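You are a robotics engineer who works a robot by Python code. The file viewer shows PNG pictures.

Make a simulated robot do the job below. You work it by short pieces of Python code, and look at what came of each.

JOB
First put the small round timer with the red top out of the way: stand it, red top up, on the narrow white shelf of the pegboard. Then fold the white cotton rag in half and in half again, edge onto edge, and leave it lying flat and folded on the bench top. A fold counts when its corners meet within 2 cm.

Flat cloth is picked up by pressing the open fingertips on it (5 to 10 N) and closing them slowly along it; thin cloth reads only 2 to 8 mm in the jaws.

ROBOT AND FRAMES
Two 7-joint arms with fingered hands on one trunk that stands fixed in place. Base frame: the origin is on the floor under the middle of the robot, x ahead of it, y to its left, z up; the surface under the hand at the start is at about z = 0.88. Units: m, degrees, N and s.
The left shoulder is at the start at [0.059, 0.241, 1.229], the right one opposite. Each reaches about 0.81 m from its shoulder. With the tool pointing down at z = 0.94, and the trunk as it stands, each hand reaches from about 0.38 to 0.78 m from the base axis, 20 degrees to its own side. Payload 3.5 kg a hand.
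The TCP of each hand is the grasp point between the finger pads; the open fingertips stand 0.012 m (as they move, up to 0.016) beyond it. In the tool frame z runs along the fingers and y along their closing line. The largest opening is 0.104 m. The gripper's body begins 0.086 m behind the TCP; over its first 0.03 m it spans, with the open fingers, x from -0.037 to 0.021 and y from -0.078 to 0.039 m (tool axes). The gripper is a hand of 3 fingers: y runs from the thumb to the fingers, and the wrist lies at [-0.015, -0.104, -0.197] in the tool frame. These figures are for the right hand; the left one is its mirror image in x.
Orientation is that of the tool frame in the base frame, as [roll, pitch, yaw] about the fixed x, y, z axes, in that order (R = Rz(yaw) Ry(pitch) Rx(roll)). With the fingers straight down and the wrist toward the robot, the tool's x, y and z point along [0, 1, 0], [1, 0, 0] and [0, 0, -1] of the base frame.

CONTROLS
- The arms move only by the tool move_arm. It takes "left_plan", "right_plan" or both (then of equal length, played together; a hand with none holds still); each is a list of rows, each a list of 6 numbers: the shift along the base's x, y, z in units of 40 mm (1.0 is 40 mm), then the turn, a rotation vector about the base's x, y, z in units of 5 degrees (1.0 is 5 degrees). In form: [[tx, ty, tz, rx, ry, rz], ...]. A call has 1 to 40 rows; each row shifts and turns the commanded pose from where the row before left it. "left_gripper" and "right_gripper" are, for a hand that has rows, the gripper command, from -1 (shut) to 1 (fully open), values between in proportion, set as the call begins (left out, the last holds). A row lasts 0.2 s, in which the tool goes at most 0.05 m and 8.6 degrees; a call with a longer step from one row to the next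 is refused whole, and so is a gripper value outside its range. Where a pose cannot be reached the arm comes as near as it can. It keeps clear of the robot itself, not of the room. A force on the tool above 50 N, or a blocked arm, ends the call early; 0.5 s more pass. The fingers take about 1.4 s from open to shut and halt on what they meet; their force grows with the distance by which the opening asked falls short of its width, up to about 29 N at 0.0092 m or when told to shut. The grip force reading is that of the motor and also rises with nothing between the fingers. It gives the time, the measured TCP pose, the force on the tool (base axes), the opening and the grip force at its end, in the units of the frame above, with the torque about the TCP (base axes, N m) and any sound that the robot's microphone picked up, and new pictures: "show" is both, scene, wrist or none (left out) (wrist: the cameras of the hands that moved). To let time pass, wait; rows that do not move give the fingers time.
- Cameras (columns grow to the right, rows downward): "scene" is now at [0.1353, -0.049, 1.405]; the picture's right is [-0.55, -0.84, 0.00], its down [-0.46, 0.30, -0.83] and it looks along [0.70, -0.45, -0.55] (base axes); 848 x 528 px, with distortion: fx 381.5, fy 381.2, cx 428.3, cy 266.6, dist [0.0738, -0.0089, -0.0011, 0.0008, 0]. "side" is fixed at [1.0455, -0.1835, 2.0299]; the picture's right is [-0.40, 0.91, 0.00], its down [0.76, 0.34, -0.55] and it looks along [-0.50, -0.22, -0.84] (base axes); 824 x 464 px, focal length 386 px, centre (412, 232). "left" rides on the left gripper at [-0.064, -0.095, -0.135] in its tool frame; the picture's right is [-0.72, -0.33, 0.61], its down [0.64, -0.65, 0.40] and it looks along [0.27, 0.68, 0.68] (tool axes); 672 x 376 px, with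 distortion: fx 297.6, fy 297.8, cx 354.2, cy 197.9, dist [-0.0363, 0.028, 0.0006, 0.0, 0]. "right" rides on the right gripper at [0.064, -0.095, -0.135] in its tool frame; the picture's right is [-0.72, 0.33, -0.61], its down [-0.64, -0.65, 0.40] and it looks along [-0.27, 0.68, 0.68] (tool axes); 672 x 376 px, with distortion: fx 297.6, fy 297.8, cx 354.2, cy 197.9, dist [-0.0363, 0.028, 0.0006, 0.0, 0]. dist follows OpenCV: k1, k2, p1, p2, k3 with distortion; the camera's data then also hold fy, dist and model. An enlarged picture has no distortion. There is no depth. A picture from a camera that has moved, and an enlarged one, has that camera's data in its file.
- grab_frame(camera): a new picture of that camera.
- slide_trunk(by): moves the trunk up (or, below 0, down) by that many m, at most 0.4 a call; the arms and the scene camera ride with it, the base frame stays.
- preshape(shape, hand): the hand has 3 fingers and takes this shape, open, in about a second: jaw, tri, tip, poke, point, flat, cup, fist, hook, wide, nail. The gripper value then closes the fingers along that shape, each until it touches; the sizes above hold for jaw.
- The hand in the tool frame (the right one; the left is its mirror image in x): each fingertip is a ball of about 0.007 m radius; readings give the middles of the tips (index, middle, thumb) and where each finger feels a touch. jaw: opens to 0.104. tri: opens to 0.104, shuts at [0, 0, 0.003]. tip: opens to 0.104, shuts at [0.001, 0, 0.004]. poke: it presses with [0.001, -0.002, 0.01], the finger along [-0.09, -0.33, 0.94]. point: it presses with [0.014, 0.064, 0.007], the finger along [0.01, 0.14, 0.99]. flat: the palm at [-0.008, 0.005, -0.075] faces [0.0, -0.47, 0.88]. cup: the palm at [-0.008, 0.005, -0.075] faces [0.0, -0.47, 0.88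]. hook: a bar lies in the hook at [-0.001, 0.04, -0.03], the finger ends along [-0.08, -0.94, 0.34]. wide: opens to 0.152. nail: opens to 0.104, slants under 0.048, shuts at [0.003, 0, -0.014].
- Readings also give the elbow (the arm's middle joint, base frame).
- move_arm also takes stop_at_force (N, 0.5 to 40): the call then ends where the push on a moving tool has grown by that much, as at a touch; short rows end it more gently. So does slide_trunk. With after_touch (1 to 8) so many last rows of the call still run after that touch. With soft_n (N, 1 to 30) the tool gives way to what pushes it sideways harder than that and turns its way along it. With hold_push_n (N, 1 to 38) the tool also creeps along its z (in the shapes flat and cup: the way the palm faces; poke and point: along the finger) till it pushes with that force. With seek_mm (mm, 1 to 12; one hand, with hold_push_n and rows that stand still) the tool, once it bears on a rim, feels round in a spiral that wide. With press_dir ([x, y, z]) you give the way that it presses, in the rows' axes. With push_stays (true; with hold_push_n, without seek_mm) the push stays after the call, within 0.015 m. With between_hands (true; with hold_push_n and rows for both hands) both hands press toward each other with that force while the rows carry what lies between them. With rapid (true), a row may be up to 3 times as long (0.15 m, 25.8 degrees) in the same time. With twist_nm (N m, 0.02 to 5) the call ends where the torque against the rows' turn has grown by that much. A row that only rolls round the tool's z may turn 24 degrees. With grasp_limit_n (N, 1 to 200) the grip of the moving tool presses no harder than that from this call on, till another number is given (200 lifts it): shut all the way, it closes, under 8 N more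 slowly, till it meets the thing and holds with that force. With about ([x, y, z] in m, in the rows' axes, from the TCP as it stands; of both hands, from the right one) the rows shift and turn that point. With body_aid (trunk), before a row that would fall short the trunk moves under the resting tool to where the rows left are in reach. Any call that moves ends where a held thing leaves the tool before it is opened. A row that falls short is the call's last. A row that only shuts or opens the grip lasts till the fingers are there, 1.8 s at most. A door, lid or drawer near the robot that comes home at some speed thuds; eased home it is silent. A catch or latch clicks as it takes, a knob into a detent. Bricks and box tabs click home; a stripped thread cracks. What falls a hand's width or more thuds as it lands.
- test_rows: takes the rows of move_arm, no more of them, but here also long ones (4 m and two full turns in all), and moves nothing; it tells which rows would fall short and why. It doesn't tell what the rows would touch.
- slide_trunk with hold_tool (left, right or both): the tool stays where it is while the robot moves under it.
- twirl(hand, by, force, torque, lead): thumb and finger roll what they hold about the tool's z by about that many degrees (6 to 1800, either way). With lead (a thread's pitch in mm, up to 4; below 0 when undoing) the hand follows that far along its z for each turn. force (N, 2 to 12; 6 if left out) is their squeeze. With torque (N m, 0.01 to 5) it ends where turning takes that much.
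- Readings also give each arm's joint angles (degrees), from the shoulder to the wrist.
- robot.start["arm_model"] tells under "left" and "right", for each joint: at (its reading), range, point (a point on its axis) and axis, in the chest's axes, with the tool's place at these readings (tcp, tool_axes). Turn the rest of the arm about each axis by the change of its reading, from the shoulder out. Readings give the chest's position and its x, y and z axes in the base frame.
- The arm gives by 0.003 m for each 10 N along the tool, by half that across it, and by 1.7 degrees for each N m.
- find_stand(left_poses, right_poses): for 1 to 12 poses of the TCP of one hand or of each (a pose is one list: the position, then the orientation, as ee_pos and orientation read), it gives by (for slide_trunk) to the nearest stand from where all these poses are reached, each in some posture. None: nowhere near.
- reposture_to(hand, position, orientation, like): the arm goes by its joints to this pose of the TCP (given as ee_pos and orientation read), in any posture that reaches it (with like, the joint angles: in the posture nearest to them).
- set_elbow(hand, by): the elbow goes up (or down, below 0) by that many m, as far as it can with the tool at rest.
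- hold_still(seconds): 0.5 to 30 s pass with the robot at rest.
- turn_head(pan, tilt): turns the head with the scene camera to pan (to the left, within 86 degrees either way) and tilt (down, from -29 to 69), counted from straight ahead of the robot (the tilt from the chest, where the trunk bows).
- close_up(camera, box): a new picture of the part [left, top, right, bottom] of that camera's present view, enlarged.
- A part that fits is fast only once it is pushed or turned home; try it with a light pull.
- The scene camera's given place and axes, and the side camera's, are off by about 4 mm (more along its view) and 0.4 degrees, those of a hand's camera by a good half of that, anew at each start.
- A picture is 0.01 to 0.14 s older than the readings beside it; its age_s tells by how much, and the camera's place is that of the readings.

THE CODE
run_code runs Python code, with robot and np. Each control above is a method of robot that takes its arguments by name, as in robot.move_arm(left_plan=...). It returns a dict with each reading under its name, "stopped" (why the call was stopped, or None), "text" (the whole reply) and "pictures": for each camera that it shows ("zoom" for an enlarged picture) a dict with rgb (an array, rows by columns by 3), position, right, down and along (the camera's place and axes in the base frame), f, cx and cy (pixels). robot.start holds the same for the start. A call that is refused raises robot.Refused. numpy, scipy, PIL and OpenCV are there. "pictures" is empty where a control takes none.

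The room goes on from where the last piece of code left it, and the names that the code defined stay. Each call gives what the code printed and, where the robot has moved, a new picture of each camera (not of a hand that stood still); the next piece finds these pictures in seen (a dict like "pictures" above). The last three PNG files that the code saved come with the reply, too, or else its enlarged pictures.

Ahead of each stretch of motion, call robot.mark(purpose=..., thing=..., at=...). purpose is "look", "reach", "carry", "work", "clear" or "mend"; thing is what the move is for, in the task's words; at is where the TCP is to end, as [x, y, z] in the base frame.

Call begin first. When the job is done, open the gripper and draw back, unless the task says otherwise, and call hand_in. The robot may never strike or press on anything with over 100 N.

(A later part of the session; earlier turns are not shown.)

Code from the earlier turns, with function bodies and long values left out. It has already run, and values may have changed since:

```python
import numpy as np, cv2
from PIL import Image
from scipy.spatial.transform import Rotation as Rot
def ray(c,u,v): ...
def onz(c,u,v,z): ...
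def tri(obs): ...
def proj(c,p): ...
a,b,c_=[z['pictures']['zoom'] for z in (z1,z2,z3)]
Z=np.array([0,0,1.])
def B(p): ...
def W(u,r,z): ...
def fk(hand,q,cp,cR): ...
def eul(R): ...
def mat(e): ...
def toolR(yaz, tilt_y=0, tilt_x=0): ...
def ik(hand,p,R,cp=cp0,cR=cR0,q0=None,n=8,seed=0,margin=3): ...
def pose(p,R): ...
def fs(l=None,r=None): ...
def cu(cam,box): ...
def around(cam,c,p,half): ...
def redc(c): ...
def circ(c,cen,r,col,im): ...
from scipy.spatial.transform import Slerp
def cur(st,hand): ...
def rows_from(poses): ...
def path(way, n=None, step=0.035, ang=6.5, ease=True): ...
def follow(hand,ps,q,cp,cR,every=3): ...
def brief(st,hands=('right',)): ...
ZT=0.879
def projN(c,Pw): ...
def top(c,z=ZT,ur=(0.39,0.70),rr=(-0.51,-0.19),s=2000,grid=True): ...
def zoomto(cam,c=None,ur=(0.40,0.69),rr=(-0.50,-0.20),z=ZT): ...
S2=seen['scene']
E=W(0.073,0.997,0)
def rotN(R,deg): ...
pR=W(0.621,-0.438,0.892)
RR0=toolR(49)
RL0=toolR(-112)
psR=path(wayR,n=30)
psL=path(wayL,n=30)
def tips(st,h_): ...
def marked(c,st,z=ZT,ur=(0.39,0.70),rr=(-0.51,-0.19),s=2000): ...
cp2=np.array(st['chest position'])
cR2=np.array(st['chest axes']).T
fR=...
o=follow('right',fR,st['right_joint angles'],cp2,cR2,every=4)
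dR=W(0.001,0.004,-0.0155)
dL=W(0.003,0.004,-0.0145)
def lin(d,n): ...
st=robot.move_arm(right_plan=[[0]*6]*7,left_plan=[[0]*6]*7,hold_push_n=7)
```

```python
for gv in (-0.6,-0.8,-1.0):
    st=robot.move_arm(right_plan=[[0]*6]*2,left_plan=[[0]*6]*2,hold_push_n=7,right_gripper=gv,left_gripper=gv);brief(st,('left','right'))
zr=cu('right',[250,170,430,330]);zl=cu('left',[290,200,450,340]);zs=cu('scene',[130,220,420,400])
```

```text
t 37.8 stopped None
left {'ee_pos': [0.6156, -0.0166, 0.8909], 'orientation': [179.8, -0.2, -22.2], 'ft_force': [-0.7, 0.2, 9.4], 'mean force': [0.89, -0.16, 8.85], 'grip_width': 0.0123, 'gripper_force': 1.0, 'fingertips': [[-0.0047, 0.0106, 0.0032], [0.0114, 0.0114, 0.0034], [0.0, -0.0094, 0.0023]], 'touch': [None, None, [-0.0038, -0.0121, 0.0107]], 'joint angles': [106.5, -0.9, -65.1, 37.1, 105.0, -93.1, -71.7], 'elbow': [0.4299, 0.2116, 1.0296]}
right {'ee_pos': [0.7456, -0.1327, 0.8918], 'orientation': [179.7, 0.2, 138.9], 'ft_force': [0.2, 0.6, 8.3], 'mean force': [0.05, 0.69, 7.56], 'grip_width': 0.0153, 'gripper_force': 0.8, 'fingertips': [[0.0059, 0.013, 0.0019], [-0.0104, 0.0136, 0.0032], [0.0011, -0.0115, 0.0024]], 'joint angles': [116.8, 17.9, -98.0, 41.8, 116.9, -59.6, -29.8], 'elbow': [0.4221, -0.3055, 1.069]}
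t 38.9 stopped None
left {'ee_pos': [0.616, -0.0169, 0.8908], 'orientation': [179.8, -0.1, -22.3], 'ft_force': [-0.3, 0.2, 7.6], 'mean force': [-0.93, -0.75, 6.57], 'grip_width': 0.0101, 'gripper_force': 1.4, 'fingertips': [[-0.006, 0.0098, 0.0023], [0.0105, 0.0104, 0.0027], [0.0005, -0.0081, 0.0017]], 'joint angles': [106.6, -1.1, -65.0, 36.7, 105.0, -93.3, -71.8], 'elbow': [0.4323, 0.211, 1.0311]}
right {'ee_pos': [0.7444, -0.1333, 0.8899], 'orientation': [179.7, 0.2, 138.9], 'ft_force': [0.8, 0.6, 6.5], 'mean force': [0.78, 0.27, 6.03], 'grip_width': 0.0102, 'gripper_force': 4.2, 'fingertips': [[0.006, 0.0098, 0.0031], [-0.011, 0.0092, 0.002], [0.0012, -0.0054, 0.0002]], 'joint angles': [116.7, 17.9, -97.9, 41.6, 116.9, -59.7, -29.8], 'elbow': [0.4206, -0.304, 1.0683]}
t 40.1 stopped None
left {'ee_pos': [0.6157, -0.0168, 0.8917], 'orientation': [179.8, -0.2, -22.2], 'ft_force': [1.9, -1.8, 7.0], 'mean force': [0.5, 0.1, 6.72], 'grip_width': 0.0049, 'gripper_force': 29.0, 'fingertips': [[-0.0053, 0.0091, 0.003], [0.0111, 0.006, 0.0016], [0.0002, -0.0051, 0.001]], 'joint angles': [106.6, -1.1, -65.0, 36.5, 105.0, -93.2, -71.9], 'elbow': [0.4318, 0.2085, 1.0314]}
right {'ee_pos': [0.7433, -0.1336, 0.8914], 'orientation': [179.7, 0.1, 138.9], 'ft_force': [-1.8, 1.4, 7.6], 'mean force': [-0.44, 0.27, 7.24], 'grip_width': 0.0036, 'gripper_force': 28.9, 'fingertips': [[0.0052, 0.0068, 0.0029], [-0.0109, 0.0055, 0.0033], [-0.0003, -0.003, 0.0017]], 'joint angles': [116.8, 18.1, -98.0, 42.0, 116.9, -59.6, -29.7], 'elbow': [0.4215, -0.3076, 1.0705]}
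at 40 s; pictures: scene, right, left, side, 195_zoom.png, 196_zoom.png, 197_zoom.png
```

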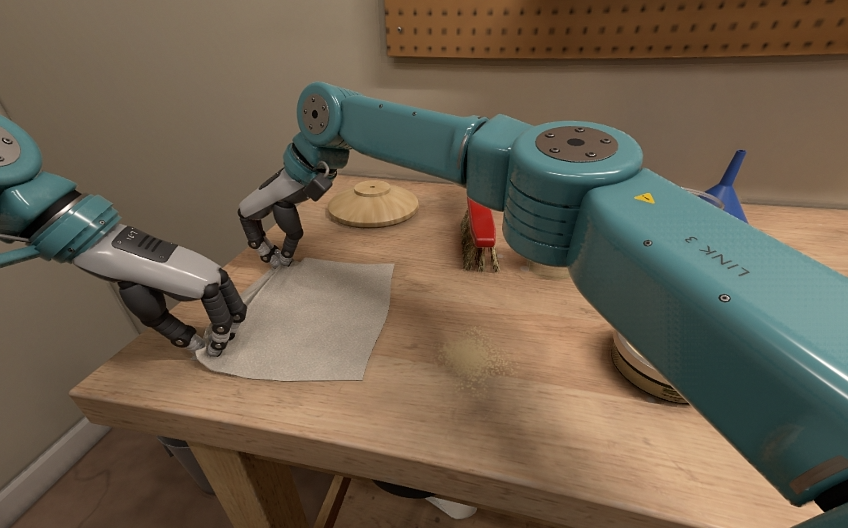

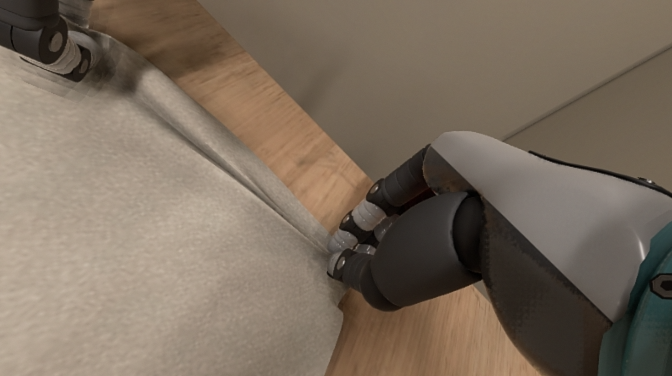

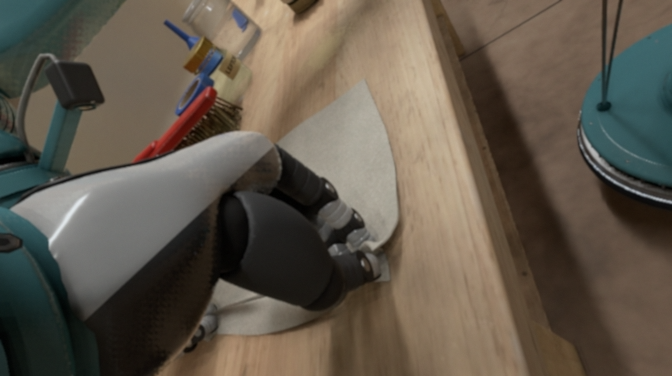

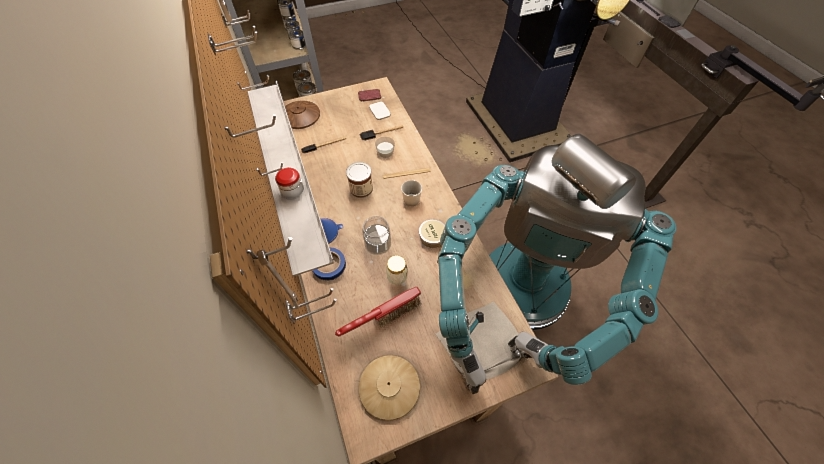

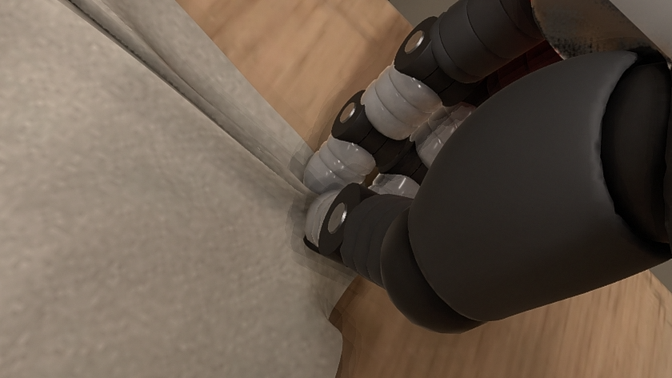

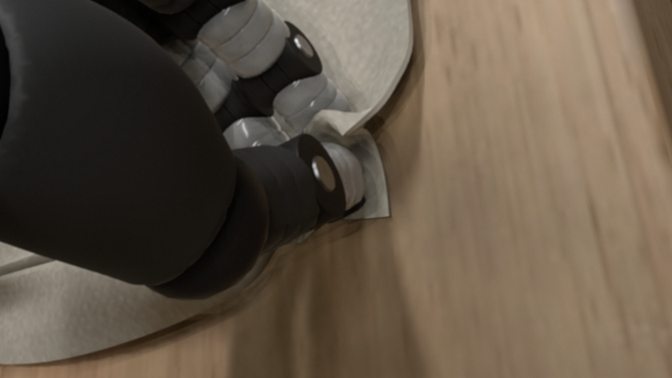

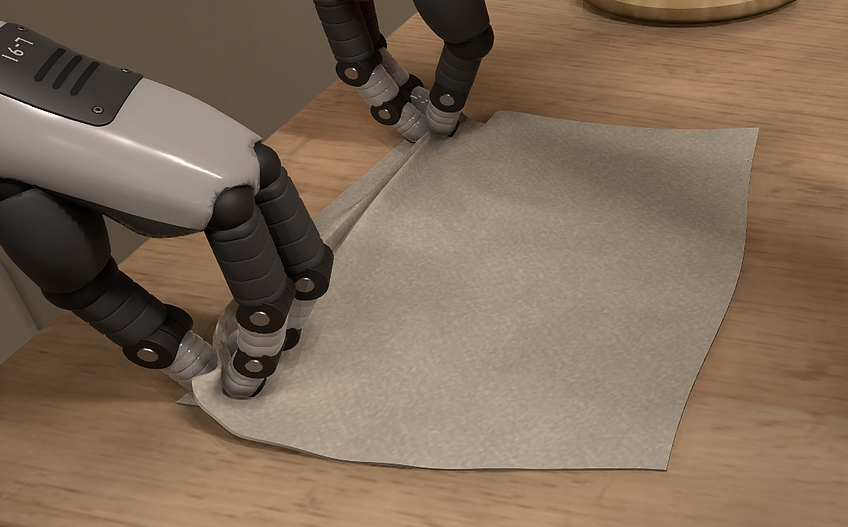

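```python
zsc0=zs
print('FR',B(onz(zs,759,127,0.8835)),'NR',B(onz(zs,667,469,0.8805)))
qR,_=cur(st,'right');qL,_=cur(st,'left');print(B(qR),B(qL))
fR=path([(qR,RR0),(qR+E*0.008+Z*0.02,RR0),(qR+E*0.03+Z*0.045,rotN(RR0,4)),(qR+E*0.068+Z*0.062,rotN(RR0,11))],n=11)
fL=path([(qL,RL0),(qL+E*0.008+Z*0.02,RL0),(qL+E*0.03+Z*0.045,rotN(toolR(-116),4)),(qL+E*0.068+Z*0.062,rotN(toolR(-122),11))],n=11)
robot.mark(purpose='work',thing='white cotton rag',at=[float(x) for x in qR+E*0.125+Z*0.012])
print(robot.test_rows(right_plan=rows_from(fR),left_plan=rows_from(fL))['text'][:200])
st=robot.move_arm(right_plan=rows_from(fR),left_plan=rows_from(fL));brief(st,('left','right'))
zs=cu('scene',[150,190,440,400]);zd=cu('side',[420,280,560,410])
```

```text
FR [ 0.6591 -0.2766  0.8835] NR [ 0.4417 -0.2476  0.8805]
[ 0.6201 -0.4311  0.8914] [ 0.4472 -0.4235  0.8917]
every row is in reach
left fingertips at the last pose, as now bent (base frame): [[0.563, -0.072, 0.944], [0.578, -0.078, 0.946], [0.574, -0.064, 0.949]]
right fingertips at the last pose, as now ben
t 43.0 stopped None
left {'ee_pos': [0.5714, -0.0683, 0.9485], 'orientation': [-169.3, -1.8, -32.2], 'ft_force': [2.3, -1.1, -0.4], 'grip_width': 0.0017, 'gripper_force': 29.1, 'fingertips': [[-0.0072, 0.0082, 0.0035], [0.0103, 0.0057, 0.0034], [-0.0009, -0.005, 0.0019]], 'joint angles': [119.5, -8.4, -81.4, 39.4, 117.0, -93.3, -70.0], 'elbow': [0.4115, 0.1682, 1.0951]}
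right {'ee_pos': [0.7004, -0.1852, 0.9476], 'orientation': [169.4, 0.0, 139.3], 'ft_force': [-1.5, 1.3, -0.2], 'grip_width': 0.0006, 'gripper_force': 28.7, 'fingertips': [[0.0052, 0.0068, 0.0029], [-0.0125, 0.0051, 0.0036], [-0.0003, -0.003, 0.0017]], 'joint angles': [120.1, 40.8, -93.9, 71.1, 115.2, -52.5, -23.9], 'elbow': [0.3706, -0.4165, 1.0849]}
at 43 s; pictures: scene, right, left, side, 201_zoom.png, 202_zoom.png
```

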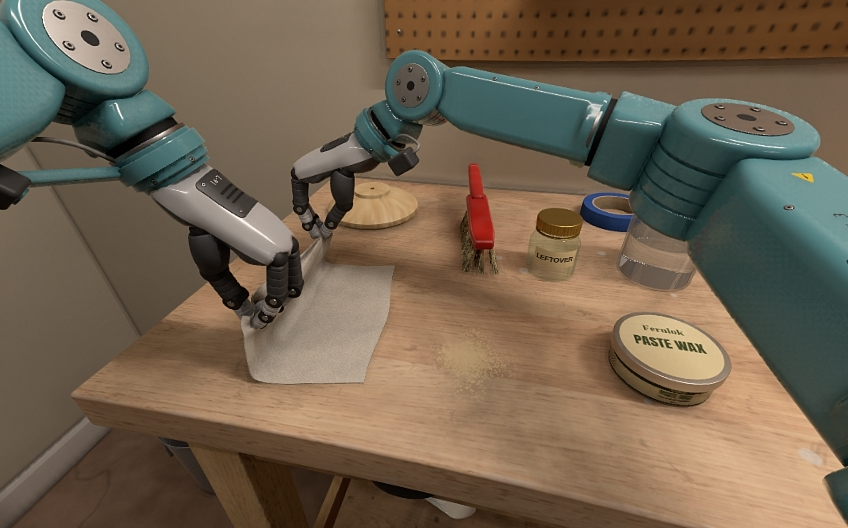

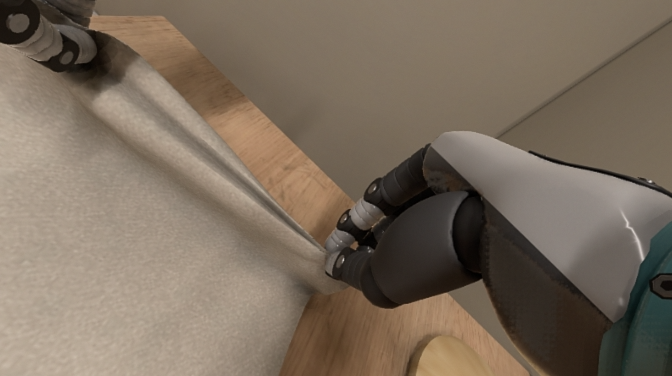

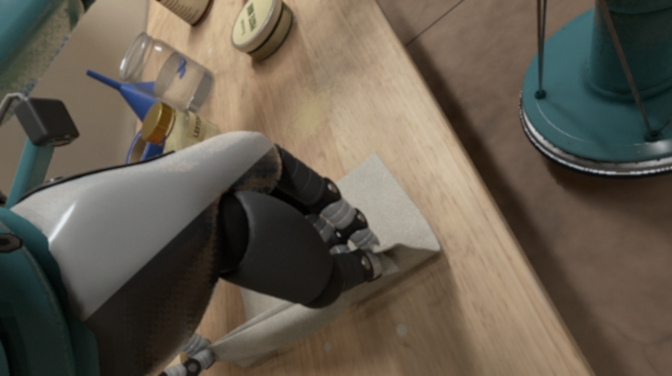

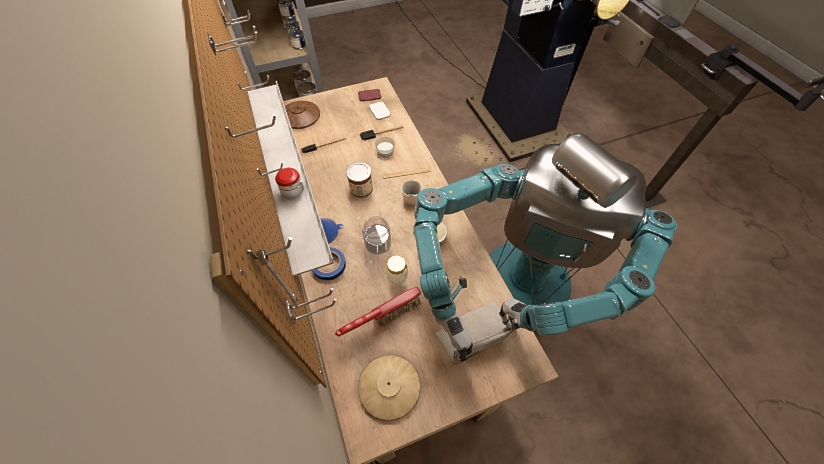

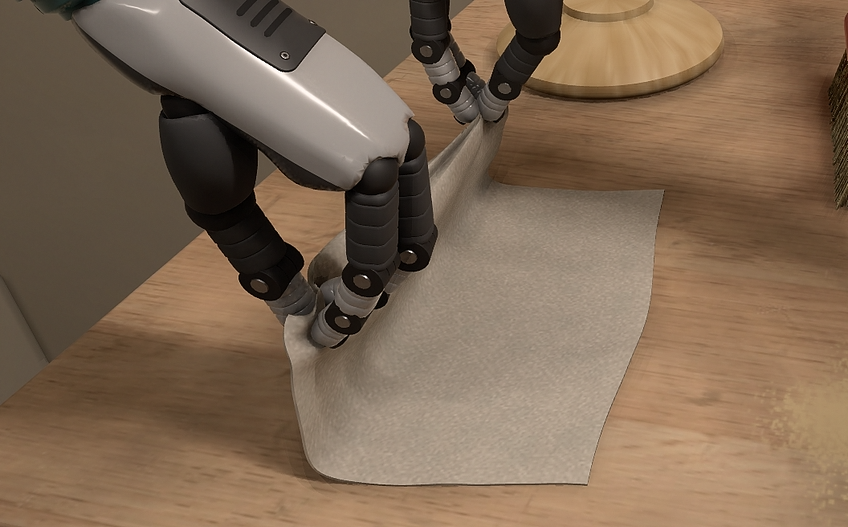

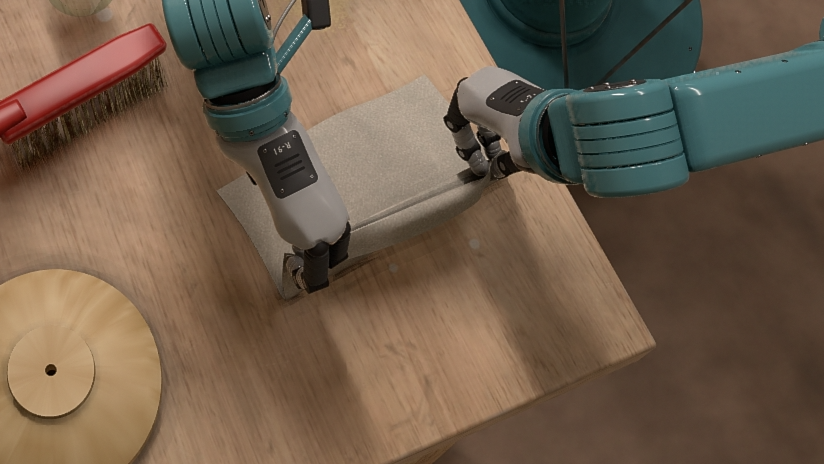

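```python
print('scene FR',B(onz(zs,664,189,0.882)),'NR',B(onz(zs,587,484,0.881)))
print('side FR',B(onz(zd,217,190,0.881)),'NR',B(onz(zd,425,73,0.881)))
print('left NR',B(onz(seen['left'],375,152,0.881)))
print('orig scene', B(onz(S2,410,267,.882)),B(onz(S2,374,386,.881)),'orig side',B(onz(b,192,130,.881)),B(onz(b,404,27,.881)))
cR_,RRc=cur(st,'right');cL_,RLc=cur(st,'left');print(B(cR_),B(cL_))
```

```text
scene FR [ 0.6607 -0.276   0.882 ] NR [ 0.4404 -0.2455  0.881 ]
side FR [ 0.6627 -0.2732  0.881 ] NR [ 0.4474 -0.242   0.881 ]
left NR [ 0.4485 -0.247   0.881 ]
orig scene [ 0.6579 -0.2515  0.882 ] [ 0.4378 -0.2336  0.881 ] orig side [ 0.6601 -0.2513  0.881 ] [ 0.4454 -0.2321  0.881 ]
[ 0.6262 -0.3643  0.9476] [ 0.4523 -0.3557  0.9485]
at 43 s; pictures: none, as the robot has not moved
```

```python
eR=W(0.633,-0.309,0.906);eL=W(0.462,-0.282,0.906)
RRa=rotN(RR0,11);RLa=rotN(toolR(-122),11)
for tl,azl in ((24,-132),(20,-130),(16,-128),(12,-125)):
    RRe=rotN(toolR(52),26);RLe=rotN(toolR(azl),tl)
    fR=path([(cR_,RRa),((cR_+eR)/2+Z*0.005,rotN(toolR(50),19)),(eR,RRe)],n=10)
    fL=path([(cL_,RLa),((cL_+eL)/2+Z*0.005,Slerp([0,1],Rot.from_matrix([RLa,RLe]))(0.5).as_matrix()),(eL,RLe)],n=10)
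    ex=[(eL+E*0.025+Z*0.02,RLe)];exr=[(eR+E*0.025+Z*0.02,RRe)]
    tt=robot.test_rows(right_plan=rows_from(fR+exr),left_plan=rows_from(fL+ex))['text'];print(tl,tt[:200])
    if tt.startswith('every'): break
o=follow('right',fR,st['right_joint angles'],cp2,cR2,every=10);print(B(o[-1][1][3]),B(o[-1][1][5]))
if tt.startswith('every'):
    st=robot.move_arm(right_plan=rows_from(fR),left_plan=rows_from(fL));brief(st,('left','right'))
    print(B(cur(st,'right')[0]),B(cur(st,'left')[0]))
    zs=cu('scene',[210,220,450,400]);zd=cu('side',[410,275,550,395])
```

```text
24 left hand would fall short: row 11 (row 11: joint 2 at its end (1 is at the shoulder); short by 0.018 m and 0.0 degrees; no clear posture reaches the last pose from here; it does with the tool turned 
20 every row is in reach
left fingertips at the last pose, as now bent (base frame): [[0.5, -0.146, 0.921], [0.516, -0.156, 0.922], [0.513, -0.141, 0.927]]
right fingertips at the last pose, as now bent 
0 0.0 [121.  41. -94.  72. 115. -52. -23.] elb [ 0.369 -0.418  1.081] wr [ 0.62  -0.301  1.121]
10 0.0 [106.  60. -86.  88. 124. -37. -41.] elb [ 0.306 -0.486  1.025] wr [ 0.564 -0.378  1.038]
[0.5603 0.1274 1.025 ] [ 0.6663 -0.1314  1.0379]
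t 50.1 stopped None
left {'ee_pos': [0.5262, -0.1265, 0.9051], 'orientation': [-160.0, -0.5, -39.8], 'ft_force': [2.0, -1.3, 0.3], 'grip_width': 0.0015, 'gripper_force': 28.2, 'fingertips': [[-0.0072, 0.0082, 0.0035], [0.0114, 0.0043, 0.0014], [-0.0009, -0.005, 0.0019]], 'joint angles': [117.9, -18.9, -84.9, 41.6, 111.0, -91.6, -67.2], 'elbow': [0.3993, 0.1153, 1.0875]}
right {'ee_pos': [0.6658, -0.2297, 0.9072], 'orientation': [154.0, 1.1, 141.8], 'ft_force': [-1.0, 1.1, 0.0], 'grip_width': 0.0006, 'gripper_force': 28.8, 'fingertips': [[0.0052, 0.0068, 0.0029], [-0.0125, 0.0051, 0.0036], [-0.0003, -0.003, 0.0017]], 'joint angles': [104.7, 59.3, -84.5, 87.8, 123.1, -37.3, -40.9], 'elbow': [0.3036, -0.4858, 1.0239]}
[ 0.6332 -0.3084  0.9072] [ 0.4615 -0.2826  0.9051]
at 50 s; pictures: scene, right, left, side, 207_zoom.png, 208_zoom.png
```

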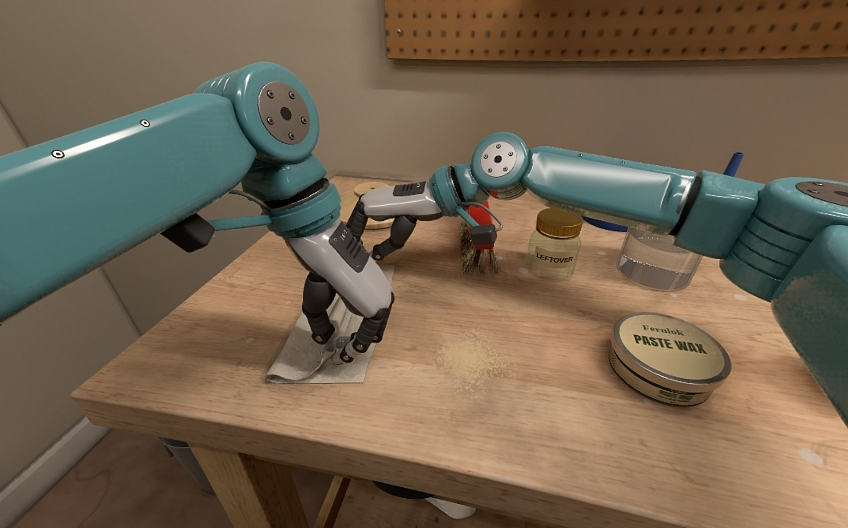

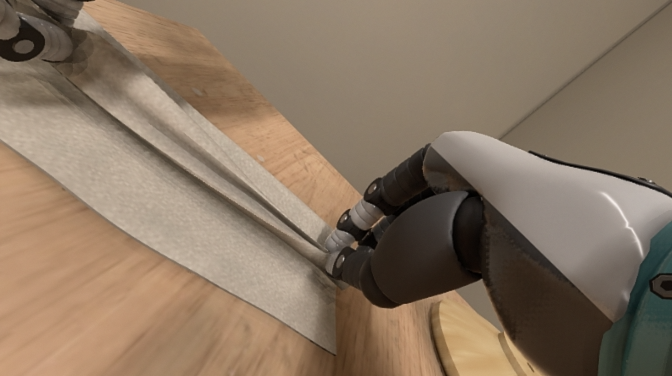

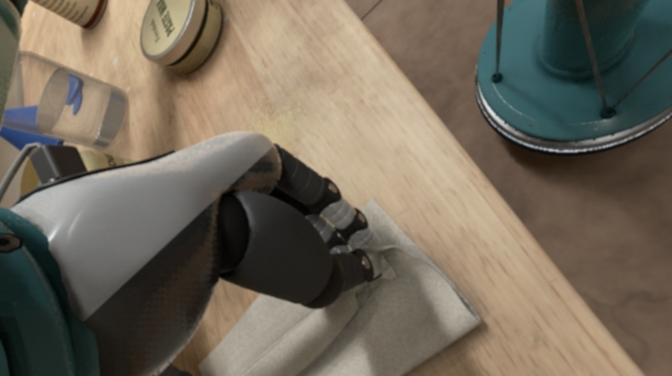

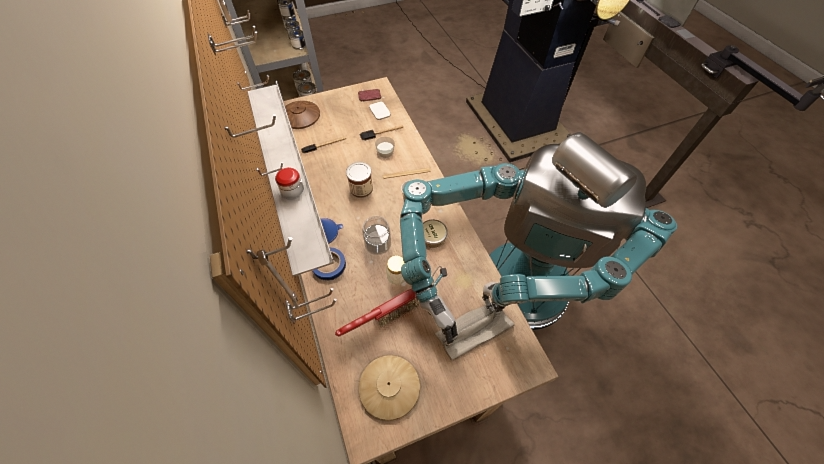

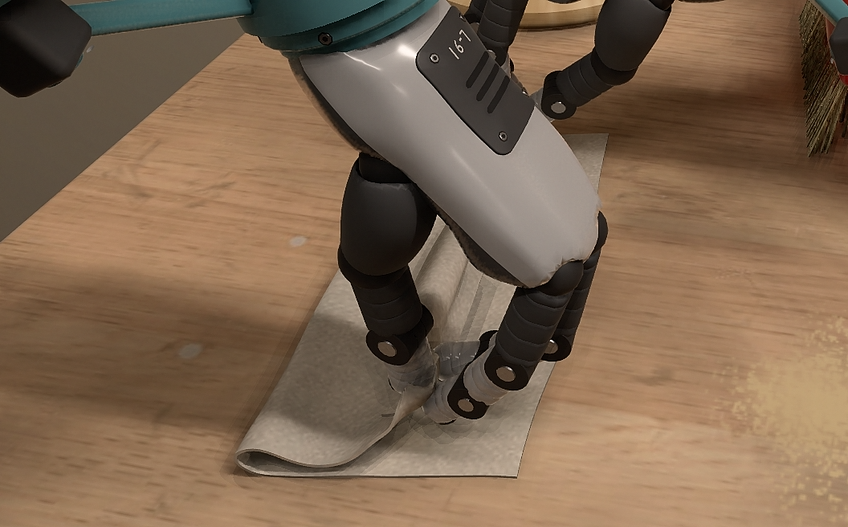

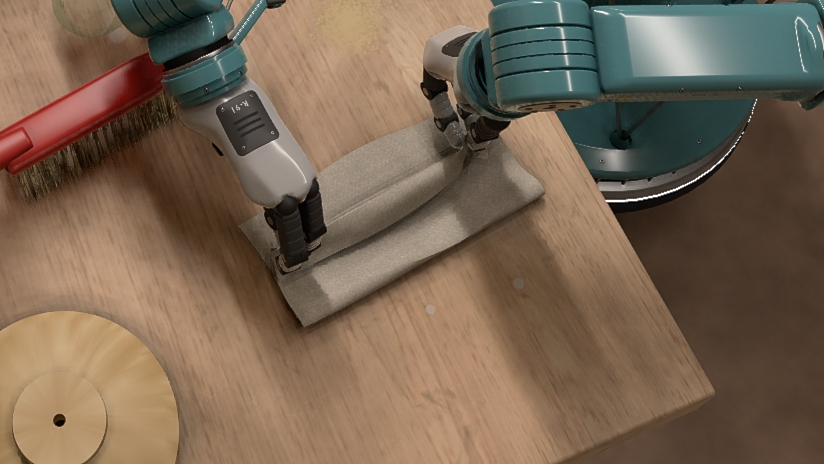

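```python
print('fold near',B(tri([(zs,237,462),(zd,545,194)])[0]),'fold far',B(onz(zd,305,326,0.884)),'FR',B(onz(seen['right'],335,354,0.881)),B(onz(zd,240,225,0.881)))
E2=W(0.131,0.991,0)
def trail(h_,g): return np.array([-0.003,g/2,0.0037]) if h_=='right' else np.array([0,-g/2,0.003])
def at_trail(h_,pt,R,g): return (pt-R@trail(h_,g),R)
pr,Rr_=cur(st,'right');pl,Rl_=cur(st,'left')
tR=pr+Rr_@trail('right',0.011);tL=pl+Rl_@trail('left',0.011);print(B(tR),B(tL))
RRf=rotN(toolR(52),4);RLf=rotN(toolR(-128),4)
tR1=tR+E2*0.003;tR1[2]=0.901;tL1=tL+E2*0.003;tL1[2]=0.901
fR=path([(pr,Rr_),at_trail('right',tR1,RRf,0.053)],n=4,ease=False);fL=path([(pl,Rl_),at_trail('left',tL1,RLf,0.053)],n=4,ease=False)
tt=robot.test_rows(right_plan=rows_from(fR),left_plan=rows_from(fL))['text'];print(tt[:200])
if tt.startswith('every'):
    st=robot.move_arm(right_plan=rows_from(fR),left_plan=rows_from(fL),right_gripper=-0.25,left_gripper=-0.25);brief(st,('left','right'))
    for h_ in('left','right'): print(h_,[B(t) for t in tips(st,h_)])
    zs=cu('scene',[210,220,450,400]);zd=cu('side',[410,275,550,395])
```

```text
fold near [ 0.4251 -0.3415  0.8849] fold far [ 0.6476 -0.3635  0.884 ] FR [ 0.6593 -0.2753  0.881 ] [ 0.6623 -0.2732  0.881 ]
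[ 0.6354 -0.3152  0.9063] [ 0.461  -0.2888  0.9042]
every row is in reach
left fingertips at the last pose, as now bent (base frame): [[0.502, -0.147, 0.9], [0.517, -0.156, 0.902], [0.514, -0.141, 0.902]]
right fingertips at the last pose, as now bent 
t 54.9 stopped None
left {'ee_pos': [0.5129, -0.1448, 0.9029], 'orientation': [-176.0, 0.1, -38.2], 'ft_force': [0.2, -0.3, 0.4], 'grip_width': 0.0386, 'gripper_force': 0.1, 'fingertips': [[-0.006, 0.0271, 0.0034], [0.0112, 0.0267, 0.0047], [0.0006, -0.0281, 0.0031]], 'joint angles': [114.5, -15.2, -82.6, 42.1, 121.2, -86.9, -68.8], 'elbow': [0.4098, 0.1348, 1.0665]}
right {'ee_pos': [0.6518, -0.2488, 0.9029], 'orientation': [176.0, 0.4, 142.0], 'ft_force': [0.8, -0.3, 0.3], 'grip_width': 0.0397, 'gripper_force': 0.2, 'fingertips': [[0.0058, 0.0271, 0.0034], [-0.0105, 0.0266, 0.0041], [-0.0002, -0.0268, 0.0031]], 'joint angles': [118.8, 51.7, -94.9, 80.9, 113.5, -57.3, -27.5], 'elbow': [0.3322, -0.4607, 1.0677]}
left [array([ 0.4623, -0.233 ,  0.8976]), array([ 0.4793, -0.2355,  0.8963]), array([ 0.4623, -0.2884,  0.9018])]
right [array([ 0.6278, -0.3113,  0.9014]), array([ 0.644 , -0.3129,  0.9007]), array([ 0.6403, -0.2587,  0.8979])]
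at 55 s; pictures: scene, right, left, side, 212_zoom.png, 213_zoom.png
```

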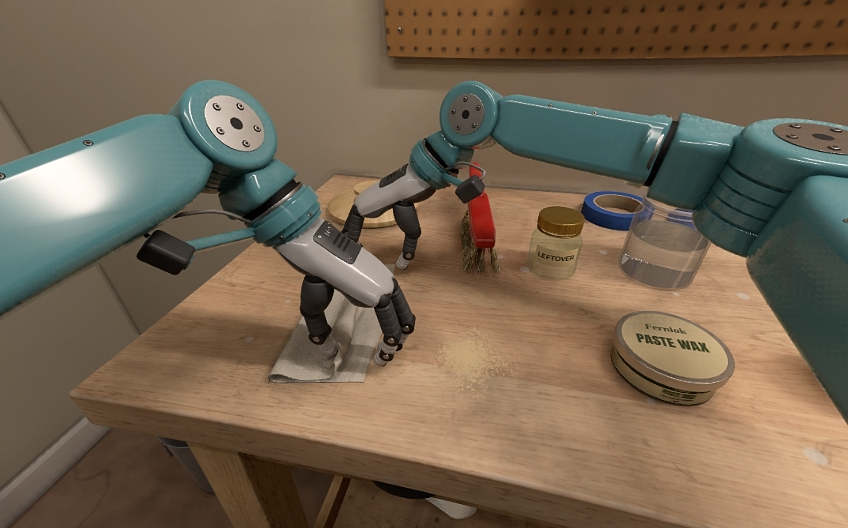

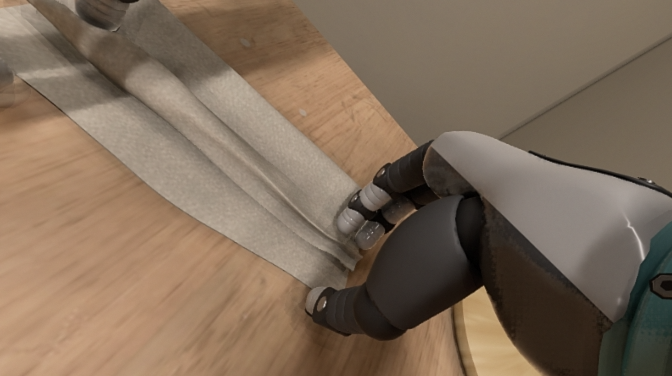

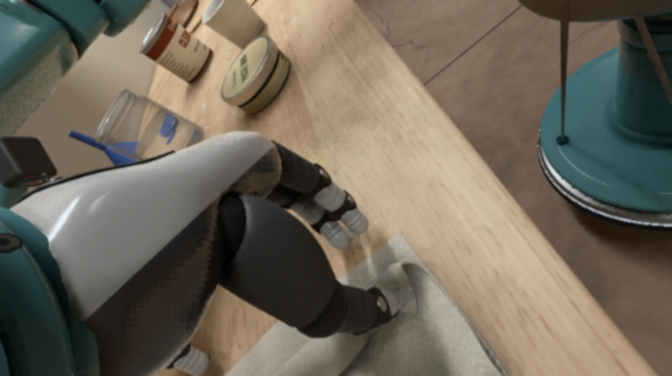

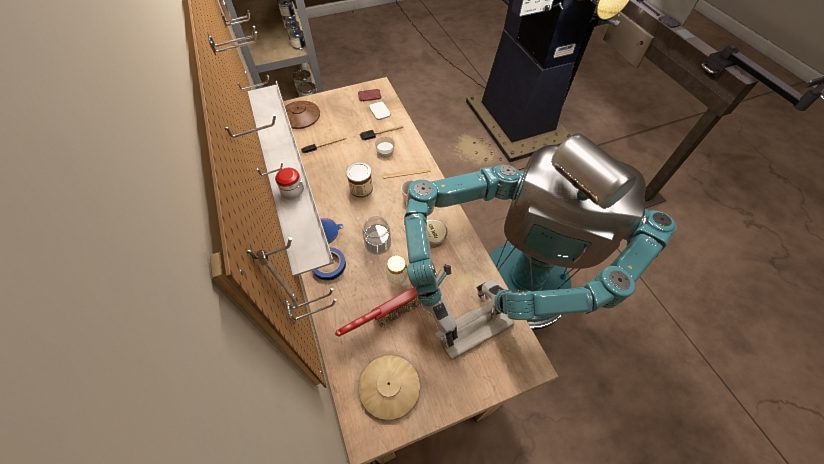

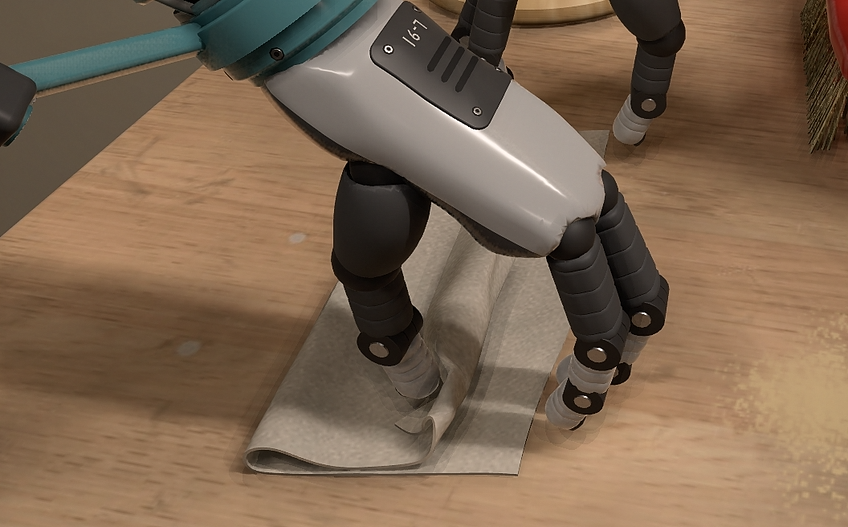

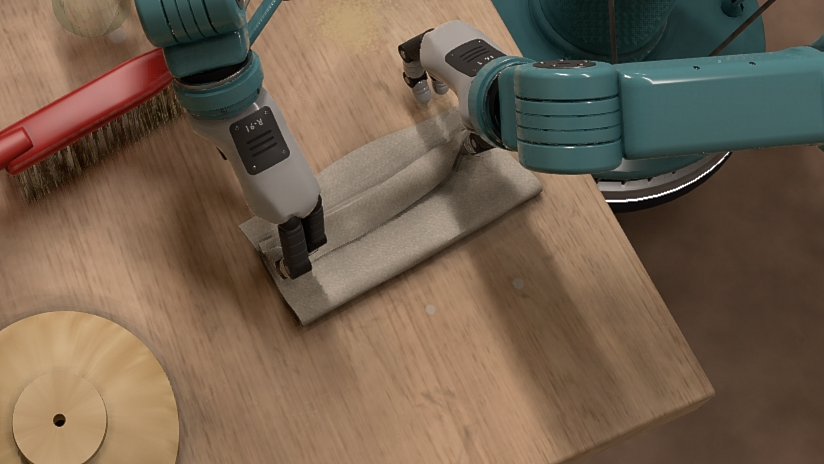

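```python
zr=cu('right',[270,190,420,300]);zl=cu('left',[320,220,480,370]);zs2=cu('scene',[260,325,380,395])
```

```text
at 55 s; pictures: 215_zoom.png, 216_zoom.png, 217_zoom.png
```

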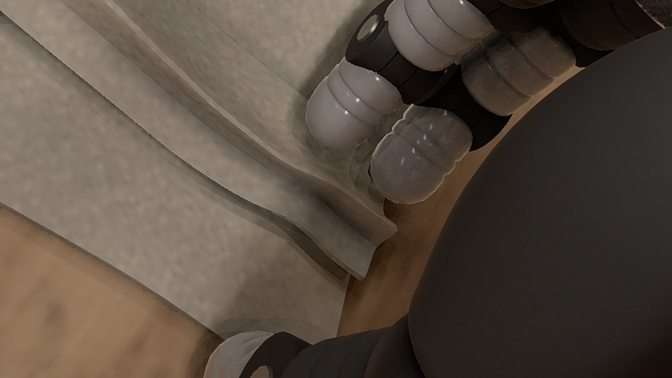

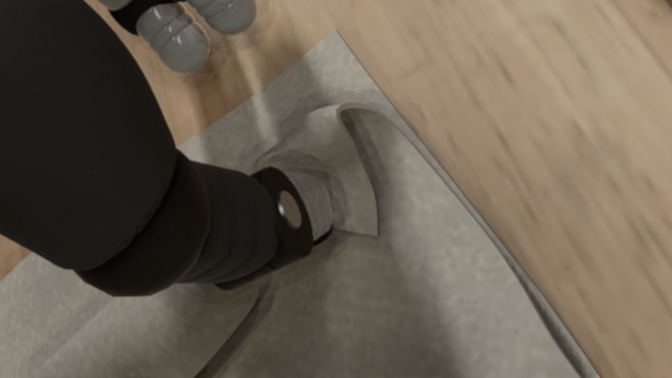

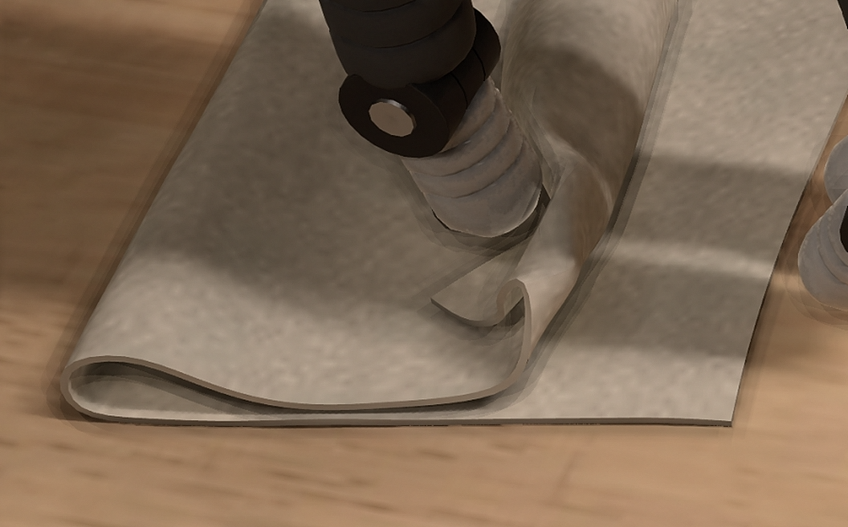

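```python
def onplane(c,u,v,p0,n):
    o,d=ray(c,u,v);return o+d*((p0-o)@n)/(d@n)
N2=W(0.991,-0.131,0)
prof=[(733,423),(400,421),(110,418),(75,405),(63,380),(80,362),(115,358),(170,375),(230,398),(300,406),(420,405),(490,397),(522,375),(528,320),(524,285),(508,287),(500,315),(480,323),(450,314),(432,300)]
pn=onz(zs2,733,423,0.881);print(B(pn))
pp=np.array([onplane(zs2,u,v,pn,N2) for u,v in prof]);print(np.c_[(pp-pn)@E2,pp[:,2],np.r_[0,np.cumsum(np.linalg.norm(np.diff(pp,axis=0),axis=1))]])
print('near top corner',[B(x) if i==0 else x for i,x in enumerate(tri([(zs2,432,300),(zl,379,235)]))])
print('near crest',[B(x) if i==0 else x for i,x in enumerate(tri([(zs2,520,281),(zl,343,106)]))])
print('NR',[B(x) if i==0 else x for i,x in enumerate(tri([(zs2,733,423),(zl,337,31)]))])
zd2=cu('side',[432,322,482,364])
```

```text
[ 0.4402 -0.2458  0.881 ]
[[ 0.      0.881   0.    ]
 [-0.0502  0.8767  0.0504]
 [-0.095   0.8732  0.0953]
 [-0.0998  0.8757  0.1007]
 [-0.1003  0.8811  0.1062]
 [-0.0968  0.8854  0.1118]
 [-0.0912  0.8867  0.1175]
 [-0.0835  0.8838  0.1257]
 [-0.0753  0.8795  0.135 ]
 [-0.0649  0.8787  0.1454]
 [-0.0465  0.8806  0.1639]
 [-0.0357  0.8833  0.1751]
 [-0.0302  0.8886  0.1827]
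 [-0.0277  0.9004  0.1948]
 [-0.0273  0.9076  0.202 ]
 [-0.0297  0.907   0.2044]
 [-0.0317  0.9011  0.2107]
 [-0.0349  0.8991  0.2144]
 [-0.039   0.9007  0.2188]
 [-0.0412  0.9034  0.2223]]
near top corner [array([ 0.4563, -0.2986,  0.8803]), [0.0026, 0.0026]]
near crest [array([ 0.445 , -0.2768,  0.9009]), [0.0019, 0.0019]]
NR [array([ 0.4472, -0.2473,  0.8755]), [0.0025, 0.0025]]
at 55 s; pictures: 218_zoom.png
```

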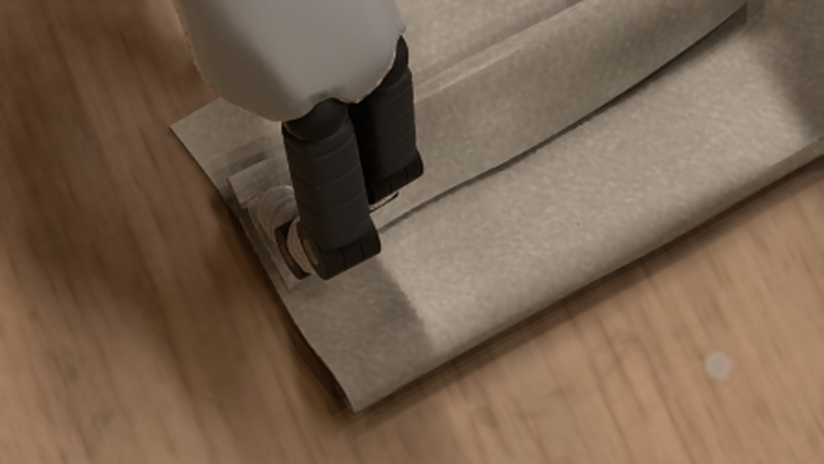

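```python
Image.fromarray(np.hstack([top(zd,0.884,(0.40,0.68),(-0.39,-0.21),3000),top(seen['right'],0.884,(0.40,0.68),(-0.39,-0.21),3000)])).save('a.png')
for n,uv in dict(FR=(171,126),crest=(228,180),hemc=(291,289),fold=(355,412)).items(): print(n,B(onz(zd2,*uv,0.881)),B(onz(zd2,*uv,0.89)))
for n,o in dict(crest=[(zd2,228,180),(zr,363,278)],crest2=[(zd2,240,203),(zr,397,229)]).items():
    p,res=tri(o);print(n,B(p),res)
```

```text
FR [ 0.6635 -0.2735  0.881 ] [ 0.6651 -0.2761  0.89  ]
crest [ 0.6548 -0.2929  0.881 ] [ 0.6565 -0.2954  0.89  ]
hemc [ 0.6509 -0.3264  0.881 ] [ 0.6526 -0.3286  0.89  ]
fold [ 0.6483 -0.3623  0.881 ] [ 0.65   -0.3642  0.89  ]
crest [ 0.6548 -0.2954  0.8873] [0.0014, 0.0014]
crest2 [ 0.6545 -0.3045  0.8934] [0.0025, 0.0025]
at 55 s; pictures: a.png
```

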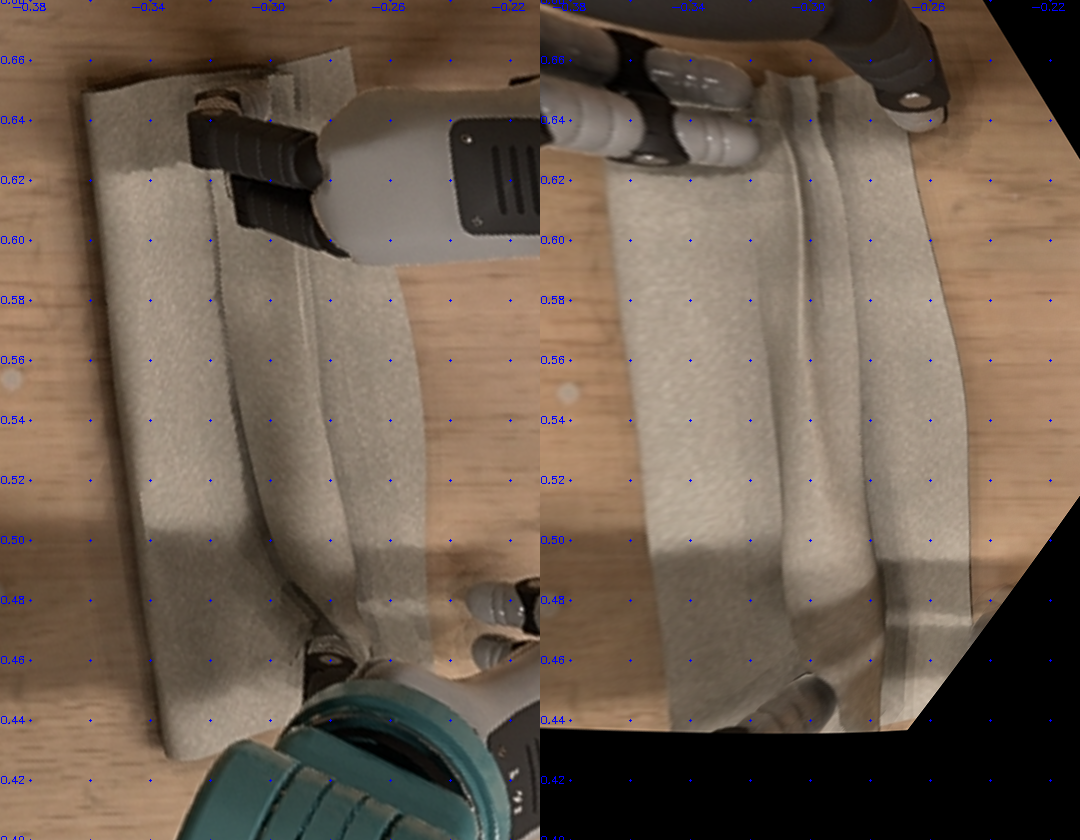

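```python
pr,Rr_=cur(st,'right');pl,Rl_=cur(st,'left')
RRd=rotN(toolR(52),2.3);RLd=rotN(toolR(-128),0.8)
dRp=pr-E2*0.0235-N2*0.004;dRp[2]=0.8965;dLp=pl-E2*0.024;dLp[2]=0.8965
robot.mark(purpose='mend',thing='white cotton rag',at=[float(x) for x in dRp-Z*0.004])
def hop(p0,R0,p1,R1,up,n):
    a_=p0+(p1-p0)*0.25;a_[2]=p0[2]+up;b_=p0+(p1-p0)*0.9;b_[2]=p0[2]+up*0.7
    return path([(p0,R0),(a_,R0),(b_,R1),(p1,R1)],n=n,ease=False)
fR=hop(pr,Rr_,dRp,RRd,0.006,6);fL=hop(pl,Rl_,dLp,RLd,0.007,6)
st=robot.move_arm(right_plan=rows_from(fR),left_plan=rows_from(fL));brief(st,('left','right'))
for h_ in('left','right'): print(h_,[B(t) for t in tips(st,h_)])
zs=cu('scene',[210,220,450,400]);zd=cu('side',[410,275,550,395])
```

```text
t 56.6 stopped None
left {'ee_pos': [0.5263, -0.1262, 0.8972], 'orientation': [-179.3, -0.3, -38.2], 'ft_force': [0.4, 0.1, -0.4], 'grip_width': 0.0386, 'gripper_force': 0.0, 'fingertips': [[-0.006, 0.0271, 0.0034], [0.0112, 0.0267, 0.0047], [0.0006, -0.0281, 0.0031]], 'joint angles': [112.2, -11.7, -82.7, 42.3, 123.0, -86.8, -72.7], 'elbow': [0.4172, 0.1515, 1.059]}
right {'ee_pos': [0.6631, -0.2264, 0.8967], 'orientation': [177.9, -0.2, 142.1], 'ft_force': [0.4, -0.9, 0.2], 'grip_width': 0.0397, 'gripper_force': 0.1, 'fingertips': [[0.0058, 0.0271, 0.0034], [-0.0105, 0.0266, 0.0041], [-0.0002, -0.0268, 0.0031]], 'joint angles': [117.6, 46.4, -95.1, 76.7, 112.5, -57.7, -26.0], 'elbow': [0.3544, -0.4396, 1.068]}
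left [array([ 0.4587, -0.2553,  0.8934]), array([ 0.4757, -0.2578,  0.8922]), array([ 0.4587, -0.3109,  0.8944])]
right [array([ 0.6198, -0.3351,  0.8943]), array([ 0.6361, -0.3366,  0.8935]), array([ 0.6325, -0.2824,  0.8926])]
at 57 s; pictures: scene, right, left, side, 220_zoom.png, 221_zoom.png
```

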